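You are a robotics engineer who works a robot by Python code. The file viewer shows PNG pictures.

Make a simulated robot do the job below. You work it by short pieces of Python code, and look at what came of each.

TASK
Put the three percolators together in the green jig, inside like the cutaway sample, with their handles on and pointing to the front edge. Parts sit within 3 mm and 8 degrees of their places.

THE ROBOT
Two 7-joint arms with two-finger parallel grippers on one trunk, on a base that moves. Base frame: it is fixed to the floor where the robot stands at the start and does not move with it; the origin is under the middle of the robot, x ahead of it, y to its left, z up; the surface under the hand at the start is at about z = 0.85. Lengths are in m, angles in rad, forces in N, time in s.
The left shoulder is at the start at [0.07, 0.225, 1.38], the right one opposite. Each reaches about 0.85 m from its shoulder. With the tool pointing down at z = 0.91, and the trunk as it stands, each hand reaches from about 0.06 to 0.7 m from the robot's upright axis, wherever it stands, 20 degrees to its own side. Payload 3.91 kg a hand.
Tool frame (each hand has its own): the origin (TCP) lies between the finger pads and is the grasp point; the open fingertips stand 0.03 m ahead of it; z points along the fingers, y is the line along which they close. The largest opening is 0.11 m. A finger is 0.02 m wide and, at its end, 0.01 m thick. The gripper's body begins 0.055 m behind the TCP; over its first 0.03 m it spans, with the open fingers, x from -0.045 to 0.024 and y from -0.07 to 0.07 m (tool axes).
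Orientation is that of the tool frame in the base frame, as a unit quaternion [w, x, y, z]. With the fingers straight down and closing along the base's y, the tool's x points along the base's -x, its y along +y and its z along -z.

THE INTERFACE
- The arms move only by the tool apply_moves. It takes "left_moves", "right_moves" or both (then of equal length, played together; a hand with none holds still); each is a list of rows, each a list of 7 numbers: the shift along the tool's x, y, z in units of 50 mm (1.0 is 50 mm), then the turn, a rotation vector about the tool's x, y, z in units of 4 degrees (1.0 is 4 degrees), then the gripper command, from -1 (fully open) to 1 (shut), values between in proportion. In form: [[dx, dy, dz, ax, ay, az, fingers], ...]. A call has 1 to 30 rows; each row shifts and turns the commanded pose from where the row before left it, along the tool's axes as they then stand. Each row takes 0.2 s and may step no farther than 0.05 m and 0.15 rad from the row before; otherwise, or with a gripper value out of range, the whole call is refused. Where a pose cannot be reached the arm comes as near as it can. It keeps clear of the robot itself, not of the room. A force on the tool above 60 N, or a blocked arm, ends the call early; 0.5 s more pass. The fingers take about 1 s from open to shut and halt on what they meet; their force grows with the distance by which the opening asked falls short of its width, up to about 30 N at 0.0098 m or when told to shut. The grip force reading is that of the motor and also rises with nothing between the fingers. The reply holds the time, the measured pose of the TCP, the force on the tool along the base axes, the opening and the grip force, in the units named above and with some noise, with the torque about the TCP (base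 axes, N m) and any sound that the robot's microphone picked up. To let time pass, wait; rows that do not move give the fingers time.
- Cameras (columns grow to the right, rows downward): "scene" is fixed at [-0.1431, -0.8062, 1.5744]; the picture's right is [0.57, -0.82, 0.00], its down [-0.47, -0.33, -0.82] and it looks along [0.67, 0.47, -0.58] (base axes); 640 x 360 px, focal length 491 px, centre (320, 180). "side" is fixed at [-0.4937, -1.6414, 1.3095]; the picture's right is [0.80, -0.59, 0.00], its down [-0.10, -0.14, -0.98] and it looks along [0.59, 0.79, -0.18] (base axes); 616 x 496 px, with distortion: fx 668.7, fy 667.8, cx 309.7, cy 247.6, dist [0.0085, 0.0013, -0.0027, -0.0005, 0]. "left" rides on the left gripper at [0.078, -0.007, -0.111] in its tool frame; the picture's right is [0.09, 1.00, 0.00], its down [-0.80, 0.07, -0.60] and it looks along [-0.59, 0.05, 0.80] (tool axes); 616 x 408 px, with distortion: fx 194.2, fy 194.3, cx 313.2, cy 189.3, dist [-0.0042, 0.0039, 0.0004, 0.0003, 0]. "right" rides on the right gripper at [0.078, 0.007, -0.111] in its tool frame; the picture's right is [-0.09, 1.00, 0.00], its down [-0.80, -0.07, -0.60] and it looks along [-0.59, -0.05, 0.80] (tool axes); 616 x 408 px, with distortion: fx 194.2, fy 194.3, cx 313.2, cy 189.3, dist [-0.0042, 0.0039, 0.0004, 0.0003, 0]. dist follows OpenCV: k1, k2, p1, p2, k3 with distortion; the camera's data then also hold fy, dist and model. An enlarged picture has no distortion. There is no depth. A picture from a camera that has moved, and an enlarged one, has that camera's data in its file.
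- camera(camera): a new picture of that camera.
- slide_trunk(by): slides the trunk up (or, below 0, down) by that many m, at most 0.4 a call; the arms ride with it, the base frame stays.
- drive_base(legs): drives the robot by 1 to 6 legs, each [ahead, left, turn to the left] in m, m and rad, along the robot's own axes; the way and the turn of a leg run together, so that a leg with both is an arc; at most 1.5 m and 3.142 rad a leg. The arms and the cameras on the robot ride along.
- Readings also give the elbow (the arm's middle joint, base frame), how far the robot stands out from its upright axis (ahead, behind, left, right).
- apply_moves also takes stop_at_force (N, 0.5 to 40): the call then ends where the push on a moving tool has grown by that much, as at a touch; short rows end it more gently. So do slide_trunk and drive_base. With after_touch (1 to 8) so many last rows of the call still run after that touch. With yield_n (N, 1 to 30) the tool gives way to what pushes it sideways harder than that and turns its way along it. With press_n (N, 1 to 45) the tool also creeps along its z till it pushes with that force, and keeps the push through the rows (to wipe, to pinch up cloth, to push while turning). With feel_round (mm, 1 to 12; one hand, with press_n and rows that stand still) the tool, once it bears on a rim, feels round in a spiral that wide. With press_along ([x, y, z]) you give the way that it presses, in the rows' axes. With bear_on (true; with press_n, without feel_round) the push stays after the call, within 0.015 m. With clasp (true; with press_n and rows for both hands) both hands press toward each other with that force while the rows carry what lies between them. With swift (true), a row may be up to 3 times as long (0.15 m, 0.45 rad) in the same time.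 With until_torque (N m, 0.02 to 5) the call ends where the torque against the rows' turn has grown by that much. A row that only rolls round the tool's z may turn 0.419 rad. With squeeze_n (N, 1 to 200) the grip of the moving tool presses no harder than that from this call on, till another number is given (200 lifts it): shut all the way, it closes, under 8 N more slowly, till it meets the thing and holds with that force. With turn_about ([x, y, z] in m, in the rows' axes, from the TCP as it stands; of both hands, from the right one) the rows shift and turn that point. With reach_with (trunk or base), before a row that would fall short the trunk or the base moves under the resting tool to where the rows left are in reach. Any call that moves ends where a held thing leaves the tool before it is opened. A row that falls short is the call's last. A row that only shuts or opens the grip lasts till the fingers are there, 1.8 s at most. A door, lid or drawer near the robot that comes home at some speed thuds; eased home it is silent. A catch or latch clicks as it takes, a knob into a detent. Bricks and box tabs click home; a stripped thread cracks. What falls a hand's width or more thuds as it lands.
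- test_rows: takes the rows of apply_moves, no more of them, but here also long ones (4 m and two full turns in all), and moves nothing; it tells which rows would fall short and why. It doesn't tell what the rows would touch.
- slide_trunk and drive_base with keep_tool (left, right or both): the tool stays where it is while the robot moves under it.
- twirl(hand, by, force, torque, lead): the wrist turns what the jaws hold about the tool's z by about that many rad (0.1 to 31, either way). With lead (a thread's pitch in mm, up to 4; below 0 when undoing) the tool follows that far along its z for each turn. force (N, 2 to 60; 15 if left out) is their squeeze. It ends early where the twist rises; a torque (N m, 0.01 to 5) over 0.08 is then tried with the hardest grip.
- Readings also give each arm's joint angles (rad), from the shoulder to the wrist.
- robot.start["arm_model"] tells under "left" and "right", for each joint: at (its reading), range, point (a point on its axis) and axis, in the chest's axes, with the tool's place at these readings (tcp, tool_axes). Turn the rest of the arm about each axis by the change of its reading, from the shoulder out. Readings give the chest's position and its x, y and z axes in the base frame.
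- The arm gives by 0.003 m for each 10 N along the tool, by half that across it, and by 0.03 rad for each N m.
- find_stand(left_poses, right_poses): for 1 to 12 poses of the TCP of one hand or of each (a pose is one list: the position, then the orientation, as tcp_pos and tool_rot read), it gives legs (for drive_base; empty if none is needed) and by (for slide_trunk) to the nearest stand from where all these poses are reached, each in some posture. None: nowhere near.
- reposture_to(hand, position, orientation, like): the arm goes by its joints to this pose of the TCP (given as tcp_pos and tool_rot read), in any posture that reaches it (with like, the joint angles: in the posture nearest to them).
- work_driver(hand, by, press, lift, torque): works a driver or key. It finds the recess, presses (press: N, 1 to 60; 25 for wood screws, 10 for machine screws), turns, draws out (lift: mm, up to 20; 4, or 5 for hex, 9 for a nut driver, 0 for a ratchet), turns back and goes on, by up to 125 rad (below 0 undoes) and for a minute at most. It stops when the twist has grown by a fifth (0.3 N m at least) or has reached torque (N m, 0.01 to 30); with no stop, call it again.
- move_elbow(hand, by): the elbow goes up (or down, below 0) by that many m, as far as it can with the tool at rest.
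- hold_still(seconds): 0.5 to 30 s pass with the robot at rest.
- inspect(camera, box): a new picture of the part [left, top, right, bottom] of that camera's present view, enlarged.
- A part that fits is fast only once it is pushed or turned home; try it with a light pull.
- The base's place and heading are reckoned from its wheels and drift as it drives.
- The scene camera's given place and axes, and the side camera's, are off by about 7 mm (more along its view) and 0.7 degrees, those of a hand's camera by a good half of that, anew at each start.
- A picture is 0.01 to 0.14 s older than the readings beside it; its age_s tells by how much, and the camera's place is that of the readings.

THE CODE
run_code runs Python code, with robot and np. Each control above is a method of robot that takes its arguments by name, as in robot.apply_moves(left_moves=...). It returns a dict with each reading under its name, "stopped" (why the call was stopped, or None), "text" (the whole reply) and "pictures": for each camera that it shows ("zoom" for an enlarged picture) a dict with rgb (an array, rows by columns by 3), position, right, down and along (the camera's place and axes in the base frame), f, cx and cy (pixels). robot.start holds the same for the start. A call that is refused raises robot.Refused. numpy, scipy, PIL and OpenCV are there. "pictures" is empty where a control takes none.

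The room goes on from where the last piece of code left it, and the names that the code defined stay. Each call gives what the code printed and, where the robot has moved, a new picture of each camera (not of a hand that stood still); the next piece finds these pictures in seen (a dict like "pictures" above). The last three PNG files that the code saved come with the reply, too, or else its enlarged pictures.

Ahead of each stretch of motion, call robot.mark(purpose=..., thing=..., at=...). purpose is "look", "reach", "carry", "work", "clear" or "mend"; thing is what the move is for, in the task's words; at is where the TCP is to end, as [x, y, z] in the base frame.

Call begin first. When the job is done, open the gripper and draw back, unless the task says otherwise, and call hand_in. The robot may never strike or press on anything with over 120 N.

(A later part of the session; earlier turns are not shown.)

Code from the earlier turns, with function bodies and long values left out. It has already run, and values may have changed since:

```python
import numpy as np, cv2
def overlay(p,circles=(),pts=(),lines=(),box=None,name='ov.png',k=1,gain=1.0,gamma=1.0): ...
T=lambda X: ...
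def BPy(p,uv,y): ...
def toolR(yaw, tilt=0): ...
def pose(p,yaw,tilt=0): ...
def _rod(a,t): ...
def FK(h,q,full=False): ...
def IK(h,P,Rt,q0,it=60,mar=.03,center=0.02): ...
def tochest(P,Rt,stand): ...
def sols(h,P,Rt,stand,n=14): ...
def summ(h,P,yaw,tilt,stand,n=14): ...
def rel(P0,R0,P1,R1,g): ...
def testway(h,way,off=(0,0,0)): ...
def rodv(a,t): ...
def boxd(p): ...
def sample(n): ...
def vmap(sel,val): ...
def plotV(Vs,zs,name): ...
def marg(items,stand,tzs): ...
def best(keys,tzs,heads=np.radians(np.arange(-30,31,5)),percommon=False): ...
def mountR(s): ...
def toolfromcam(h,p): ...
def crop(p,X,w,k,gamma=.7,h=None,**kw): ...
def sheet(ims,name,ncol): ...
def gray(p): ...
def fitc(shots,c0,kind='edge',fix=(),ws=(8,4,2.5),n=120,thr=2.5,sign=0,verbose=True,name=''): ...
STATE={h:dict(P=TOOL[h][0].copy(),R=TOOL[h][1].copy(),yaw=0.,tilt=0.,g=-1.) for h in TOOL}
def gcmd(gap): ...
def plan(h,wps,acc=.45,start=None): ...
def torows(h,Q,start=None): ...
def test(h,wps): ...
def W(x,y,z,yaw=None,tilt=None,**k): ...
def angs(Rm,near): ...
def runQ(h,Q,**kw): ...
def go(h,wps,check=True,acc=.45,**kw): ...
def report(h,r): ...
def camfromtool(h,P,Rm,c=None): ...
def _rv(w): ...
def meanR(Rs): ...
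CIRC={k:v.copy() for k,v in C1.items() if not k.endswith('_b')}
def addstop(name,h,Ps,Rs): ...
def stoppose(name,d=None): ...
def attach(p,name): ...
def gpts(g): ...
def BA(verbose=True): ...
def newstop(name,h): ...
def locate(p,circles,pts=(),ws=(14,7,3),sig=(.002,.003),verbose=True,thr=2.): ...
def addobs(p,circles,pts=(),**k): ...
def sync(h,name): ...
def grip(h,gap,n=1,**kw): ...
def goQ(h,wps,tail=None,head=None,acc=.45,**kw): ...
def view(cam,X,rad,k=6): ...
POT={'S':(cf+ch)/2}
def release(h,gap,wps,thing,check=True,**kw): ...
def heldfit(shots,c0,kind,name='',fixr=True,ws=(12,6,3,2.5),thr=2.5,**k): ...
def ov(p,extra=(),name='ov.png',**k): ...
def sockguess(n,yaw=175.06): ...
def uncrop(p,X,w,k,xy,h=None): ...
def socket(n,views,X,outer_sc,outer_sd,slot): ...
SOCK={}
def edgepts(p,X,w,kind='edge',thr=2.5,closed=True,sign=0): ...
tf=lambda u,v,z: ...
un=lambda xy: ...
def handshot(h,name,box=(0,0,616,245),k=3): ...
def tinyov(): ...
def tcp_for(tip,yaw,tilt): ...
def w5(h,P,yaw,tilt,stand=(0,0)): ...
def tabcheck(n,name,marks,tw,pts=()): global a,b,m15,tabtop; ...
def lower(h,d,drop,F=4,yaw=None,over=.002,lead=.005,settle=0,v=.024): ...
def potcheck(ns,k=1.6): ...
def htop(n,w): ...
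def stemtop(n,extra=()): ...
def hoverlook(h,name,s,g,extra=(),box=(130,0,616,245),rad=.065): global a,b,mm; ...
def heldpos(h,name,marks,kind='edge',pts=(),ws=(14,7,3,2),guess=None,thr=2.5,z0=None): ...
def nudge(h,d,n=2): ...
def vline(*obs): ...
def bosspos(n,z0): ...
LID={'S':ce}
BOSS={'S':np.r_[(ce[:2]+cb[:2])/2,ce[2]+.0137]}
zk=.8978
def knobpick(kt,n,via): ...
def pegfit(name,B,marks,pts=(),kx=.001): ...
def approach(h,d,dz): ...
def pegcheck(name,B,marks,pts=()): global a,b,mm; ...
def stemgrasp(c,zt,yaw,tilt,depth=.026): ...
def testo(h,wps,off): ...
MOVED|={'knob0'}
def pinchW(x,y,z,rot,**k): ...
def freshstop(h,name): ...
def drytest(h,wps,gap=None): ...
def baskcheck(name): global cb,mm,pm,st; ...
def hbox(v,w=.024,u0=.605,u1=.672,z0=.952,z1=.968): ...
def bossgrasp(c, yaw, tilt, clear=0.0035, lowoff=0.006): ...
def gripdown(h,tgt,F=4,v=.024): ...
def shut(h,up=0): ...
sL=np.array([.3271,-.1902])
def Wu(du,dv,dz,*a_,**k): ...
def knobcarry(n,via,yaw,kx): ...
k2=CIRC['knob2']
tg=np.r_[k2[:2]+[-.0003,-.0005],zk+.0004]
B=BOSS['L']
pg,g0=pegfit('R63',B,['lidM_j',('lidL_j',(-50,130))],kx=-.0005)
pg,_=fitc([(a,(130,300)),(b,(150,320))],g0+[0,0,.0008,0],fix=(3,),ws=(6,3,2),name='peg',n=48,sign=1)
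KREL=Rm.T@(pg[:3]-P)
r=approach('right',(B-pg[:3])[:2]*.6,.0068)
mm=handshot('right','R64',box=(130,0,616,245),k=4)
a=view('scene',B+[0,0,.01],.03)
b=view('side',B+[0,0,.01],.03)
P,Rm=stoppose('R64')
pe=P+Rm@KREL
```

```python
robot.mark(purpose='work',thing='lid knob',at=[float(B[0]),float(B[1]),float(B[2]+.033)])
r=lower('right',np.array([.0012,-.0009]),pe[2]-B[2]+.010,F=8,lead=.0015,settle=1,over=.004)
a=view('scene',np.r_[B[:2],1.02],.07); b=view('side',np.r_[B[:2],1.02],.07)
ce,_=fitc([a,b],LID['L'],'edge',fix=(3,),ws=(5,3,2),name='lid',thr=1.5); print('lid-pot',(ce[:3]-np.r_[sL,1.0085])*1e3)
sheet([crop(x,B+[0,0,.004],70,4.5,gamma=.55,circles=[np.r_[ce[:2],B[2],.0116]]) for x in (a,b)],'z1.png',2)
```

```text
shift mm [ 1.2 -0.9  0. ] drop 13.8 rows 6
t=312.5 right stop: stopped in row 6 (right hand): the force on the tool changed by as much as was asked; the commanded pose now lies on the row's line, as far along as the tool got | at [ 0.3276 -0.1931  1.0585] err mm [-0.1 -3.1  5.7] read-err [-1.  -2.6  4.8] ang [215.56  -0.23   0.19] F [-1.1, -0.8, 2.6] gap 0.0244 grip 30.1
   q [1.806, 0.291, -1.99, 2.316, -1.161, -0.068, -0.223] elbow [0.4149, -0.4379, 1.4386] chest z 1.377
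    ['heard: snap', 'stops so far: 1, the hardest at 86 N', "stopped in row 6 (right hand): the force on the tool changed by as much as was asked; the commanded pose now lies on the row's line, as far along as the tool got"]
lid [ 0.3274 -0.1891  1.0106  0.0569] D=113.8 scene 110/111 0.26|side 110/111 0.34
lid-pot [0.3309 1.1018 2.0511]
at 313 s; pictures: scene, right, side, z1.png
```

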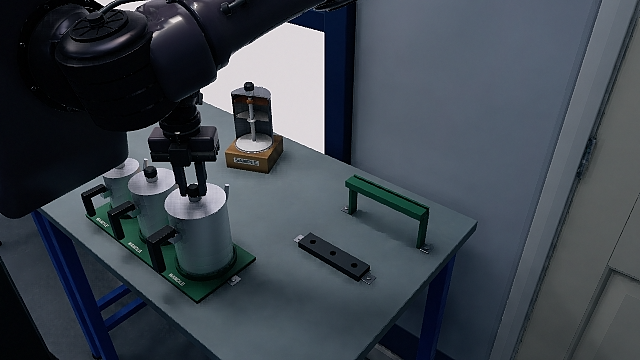

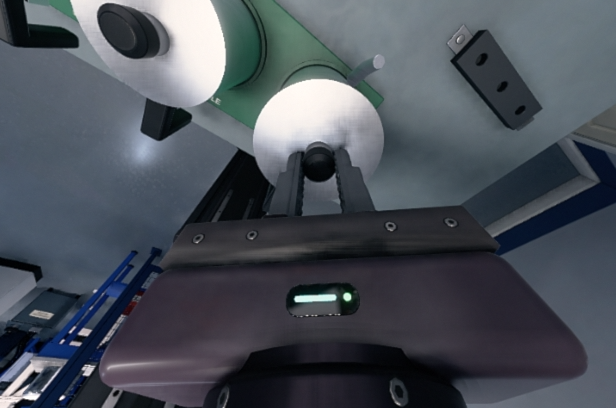

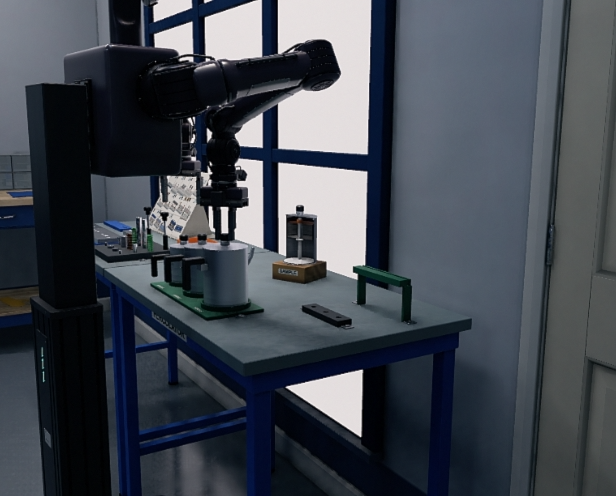

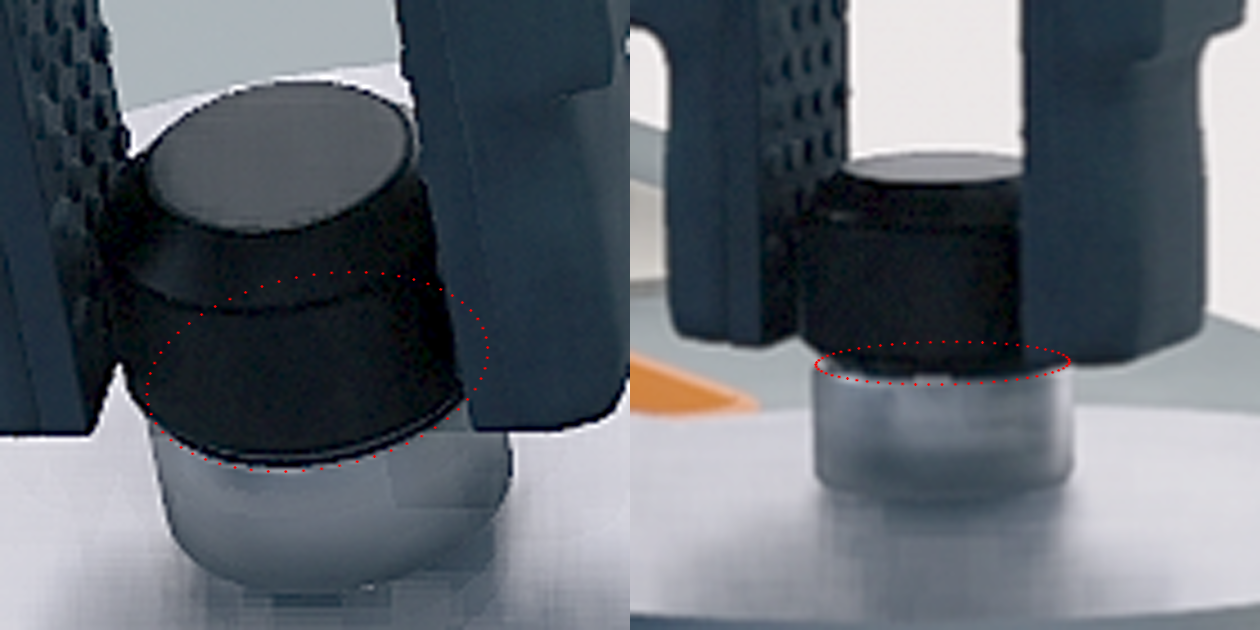

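```python
LID['L']=ce.copy(); CIRC['lidL_j']=ce.copy()
P=STATE['right']['P'].copy()
wps=[W(P[0],P[1],1.105,r=.018,v=.15),W(.47,-.31,1.13,175,0,gap=.11)]
r=release('right',.040,wps,'lid knob')
mm=handshot('right','R65',box=(0,0,460,260),k=4)
X=np.array([.325,-.06,.95]); a=view('scene',X,.24,4); b=view('side',X,.22,5)
res={}
for n in 'SML':
    Xn=LID[n][:3]; an=view('scene',Xn,.07); bn=view('side',Xn,.07)
    ce,_=fitc([an,bn],LID[n],fix=(3,),ws=(5,3,2),name='lid '+n,thr=1.5); res[n]=ce
    print('   lid-pot mm',np.round((ce[:3]-np.array(POT[n][:3]))*1e3,1),'pot-ring',np.round((np.array(POT[n][:2])-CIRC['ring%s_i'%n][:2])*1e3,1))
    kt,_=fitc([an,bn],np.r_[ce[:2],ce[2]+.0137+.0184,.0085],fix=(3,),ws=(4,2.5,2),name='   knob top',thr=1.2,n=60); print('   knob-lid mm',np.round((kt-ce)[:3]*1e3,1))
sheet([overlay(a,name=None,gamma=.65)],'z1.png',1); sheet([overlay(b,name=None,gamma=.65,k=1.4)],'z2.png',1); sheet([overlay(mm,name=None,gamma=.7,k=.9)],'z3.png',1)
```

```text
rows 10
t=315.4 right stop: None | at [ 0.4706 -0.3076  1.1301] err mm [0.6 2.4 0.1] read-err [-0.4  1.1 -1. ] ang [175.7   -0.14  -0.15] F [-0.2, 0.1, -0.2] gap 0.1096 grip 0.2
   q [2.032, 0.737, -2.051, 2.089, -1.26, 0.209, -0.185] elbow [0.3415, -0.5616, 1.4737] chest z 1.3756
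    ['stops so far: 1, the hardest at 86 N']
lid S [0.3488 0.0828 0.9702 0.041 ] D=81.9 scene 72/73 0.10|side 69/78 0.40
   lid-pot mm [-0.8 -0.3  1.5] pot-ring [-0.8 -0.3]
   knob top [0.3649 0.1159 0.9967 0.0085] D=17.0 side 54/55 0.42
   knob-lid mm [16.1 33.1 26.4]
lid M [ 0.3394 -0.0454  0.9904  0.0489] D=97.9 scene 109/111 0.15|side 76/83 0.35
   lid-pot mm [ 0.5 -0.2  1.7] pot-ring [-0.1  0.6]
   knob top [ 0.3395 -0.0452  1.0226  0.0085] D=17.0 scene 58/60 0.48|side 58/58 0.46
   knob-lid mm [ 0.1  0.2 32.3]
lid L [ 0.3274 -0.1891  1.0105  0.0569] D=113.8 scene 120/120 0.22|side 110/113 0.33
   lid-pot mm [0.4 1.  2. ] pot-ring [ 0.6 -0. ]
   knob top [ 0.3277 -0.1888  1.0427  0.0085] D=17.0 scene 57/60 0.46|side 59/60 0.43
   knob-lid mm [ 0.3  0.3 32.1]
at 315 s; pictures: scene, right, side, z1.png, z2.png, z3.png
```

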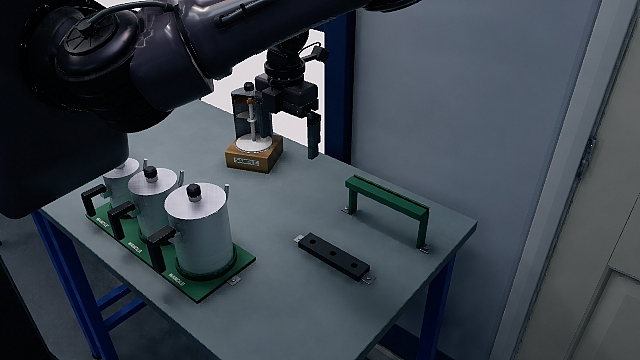

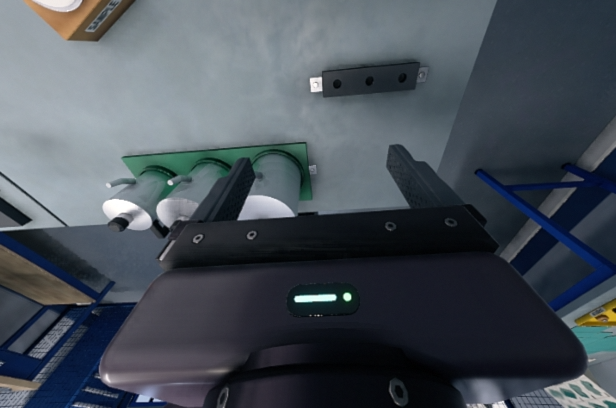

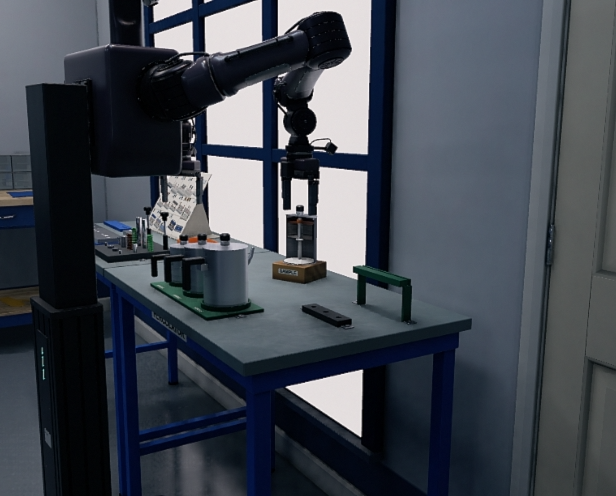

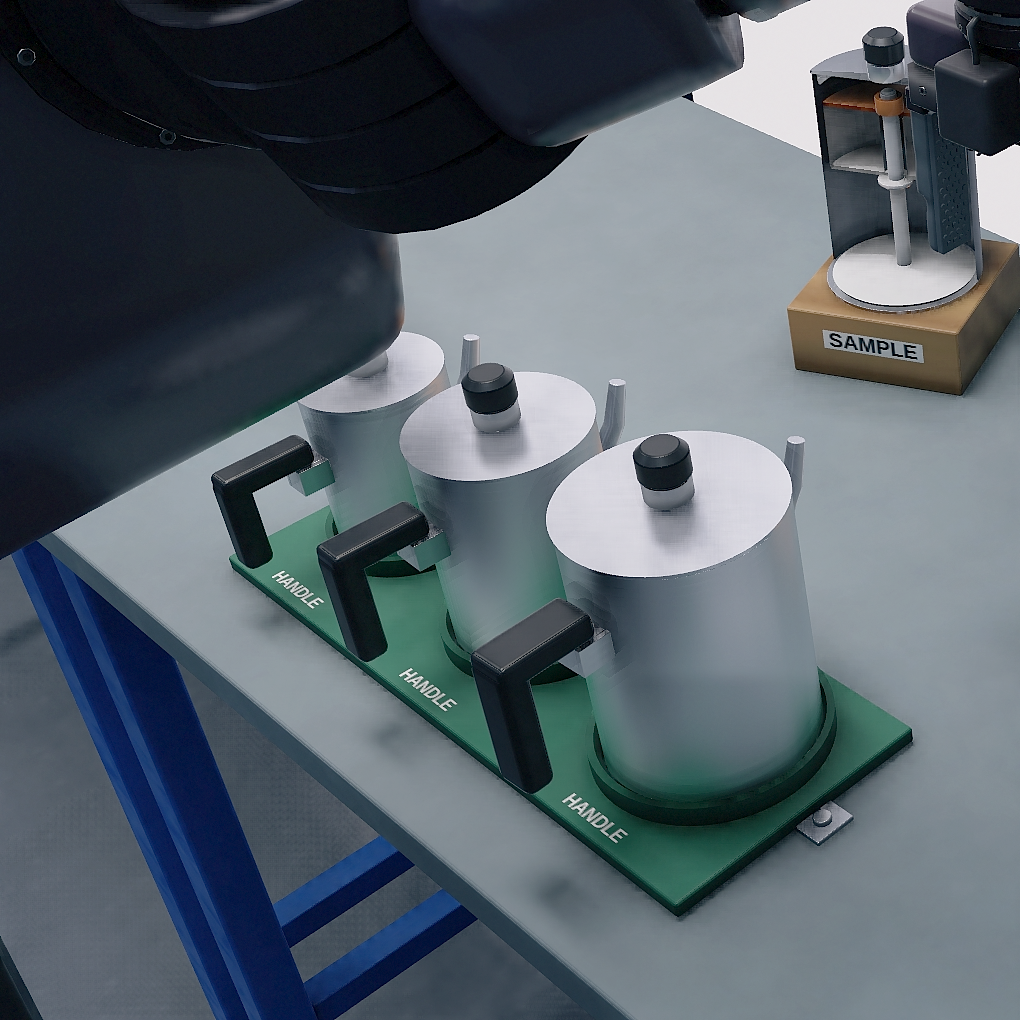

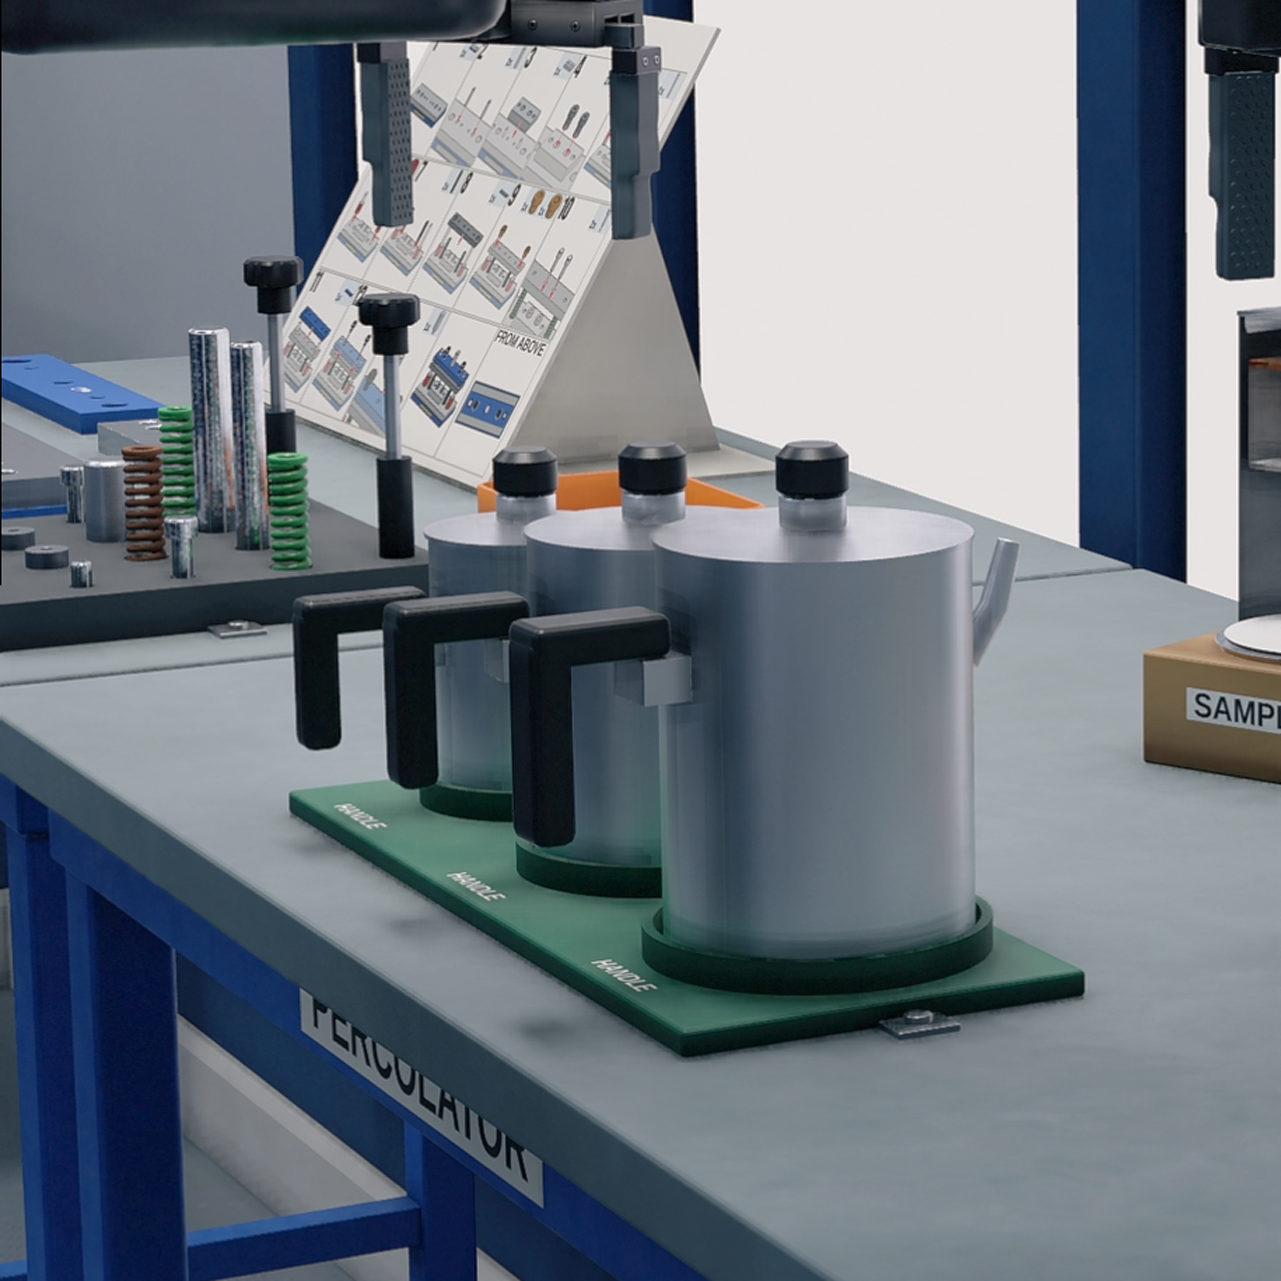

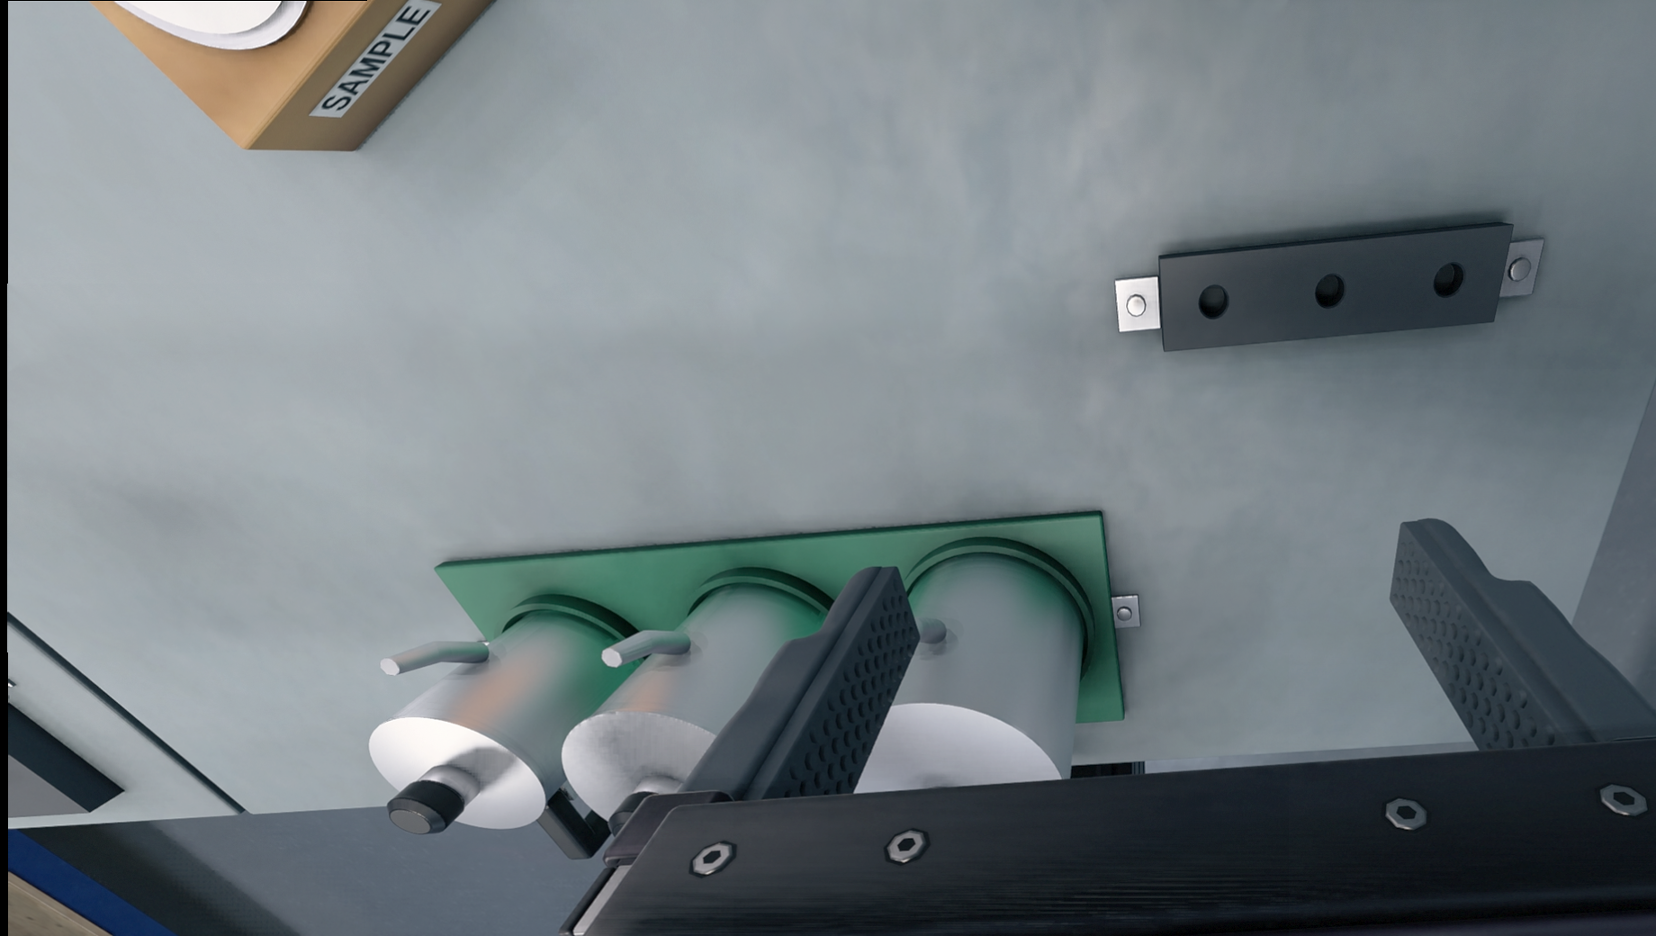

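```python
ims=[]
for n,w in (('S',.018),('M',.021),('L',.024)):
    c=np.array(POT[n][:3]); z=SOCK[n][2]+.0145; r0=np.linalg.norm(SOCK[n][:2]-c[:2])
    print(n,'socket direction',round(np.degrees(np.arctan2(*(SOCK[n][:2]-c[:2])[::-1]))%360-175.0,1))
    def ray(deg): u=np.array([np.cos(np.radians(deg)),np.sin(np.radians(deg)),0]); return np.array([np.r_[c[:2],z]+u*(r0-.004),np.r_[c[:2],z]+u*(r0+.048)])
    X=ray(175).mean(0); an=view('scene',X,.045)
    ims.append(crop(an,X,110,2.8,gamma=.5,lines=[ray(175),ray(167),ray(183)]))
sheet(ims,'z1.png',3)
bn=view('side',LID['S'][:3]+[0,0,.02],.05)
locate(mm,['lidS_j',('lidL_j',(-60,60))],ws=(8,4,2.5,2),thr=1.5)
kt,_=fitc([bn,mm],np.r_[res['S'][:2],res['S'][2]+.0321,.0085],fix=(3,),ws=(4,2.5,2),name='knob top S',thr=1.2,n=60); print(np.round((kt-res['S'])[:3]*1e3,1))
sheet([crop(bn,kt[:3]-[0,0,.012],70,4,gamma=.55,circles=[kt]),crop(mm,kt[:3],70,4,gamma=.55,circles=[kt])],'z2.png',2)
```

```text
S socket direction -0.8
M socket direction 0.0
L socket direction 2.7
R65 d [ 1.   0.9 -0.4  1.3 -0.6  0.5] [('lidS_j', 116, 0.09), ('lidL_j', 28, 0.08)]
knob top S [0.3491 0.0831 1.0026 0.0085] D=17.0 side 58/58 0.43|right 58/59 0.70
[ 0.3  0.2 32.3]
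at 315 s; pictures: z1.png, z2.png
```

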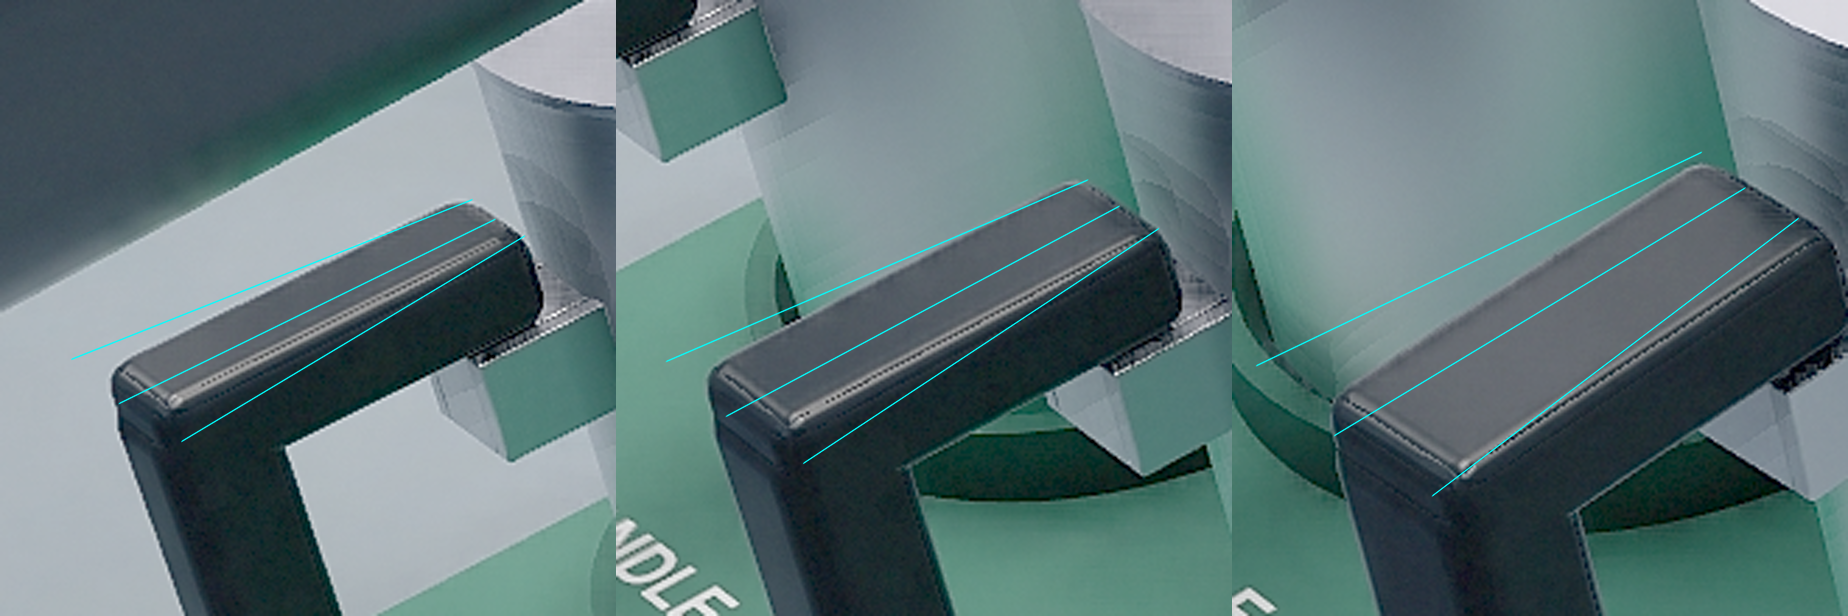

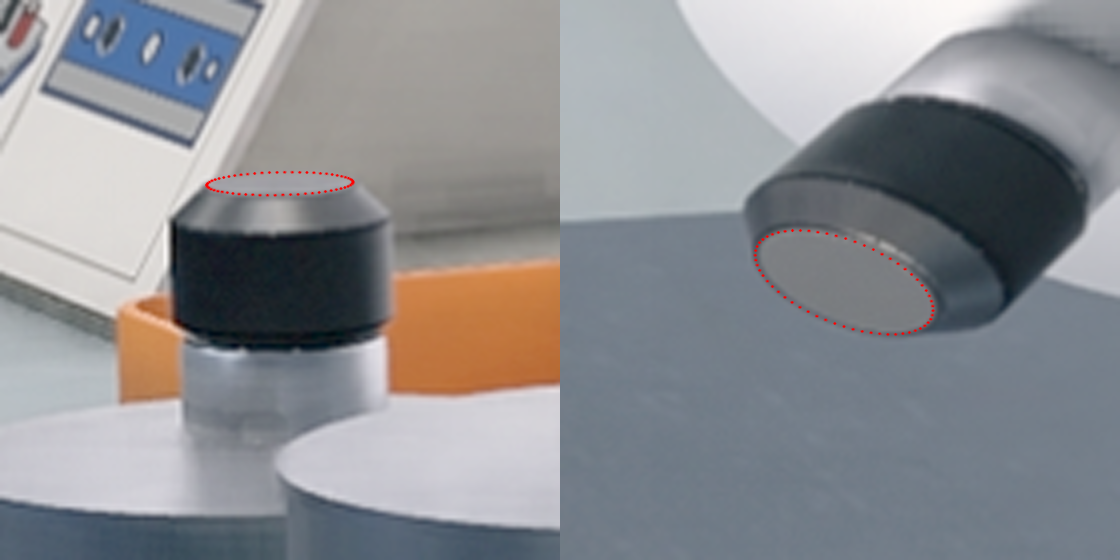

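Request:
hand_in()

```text
Handed in.
```

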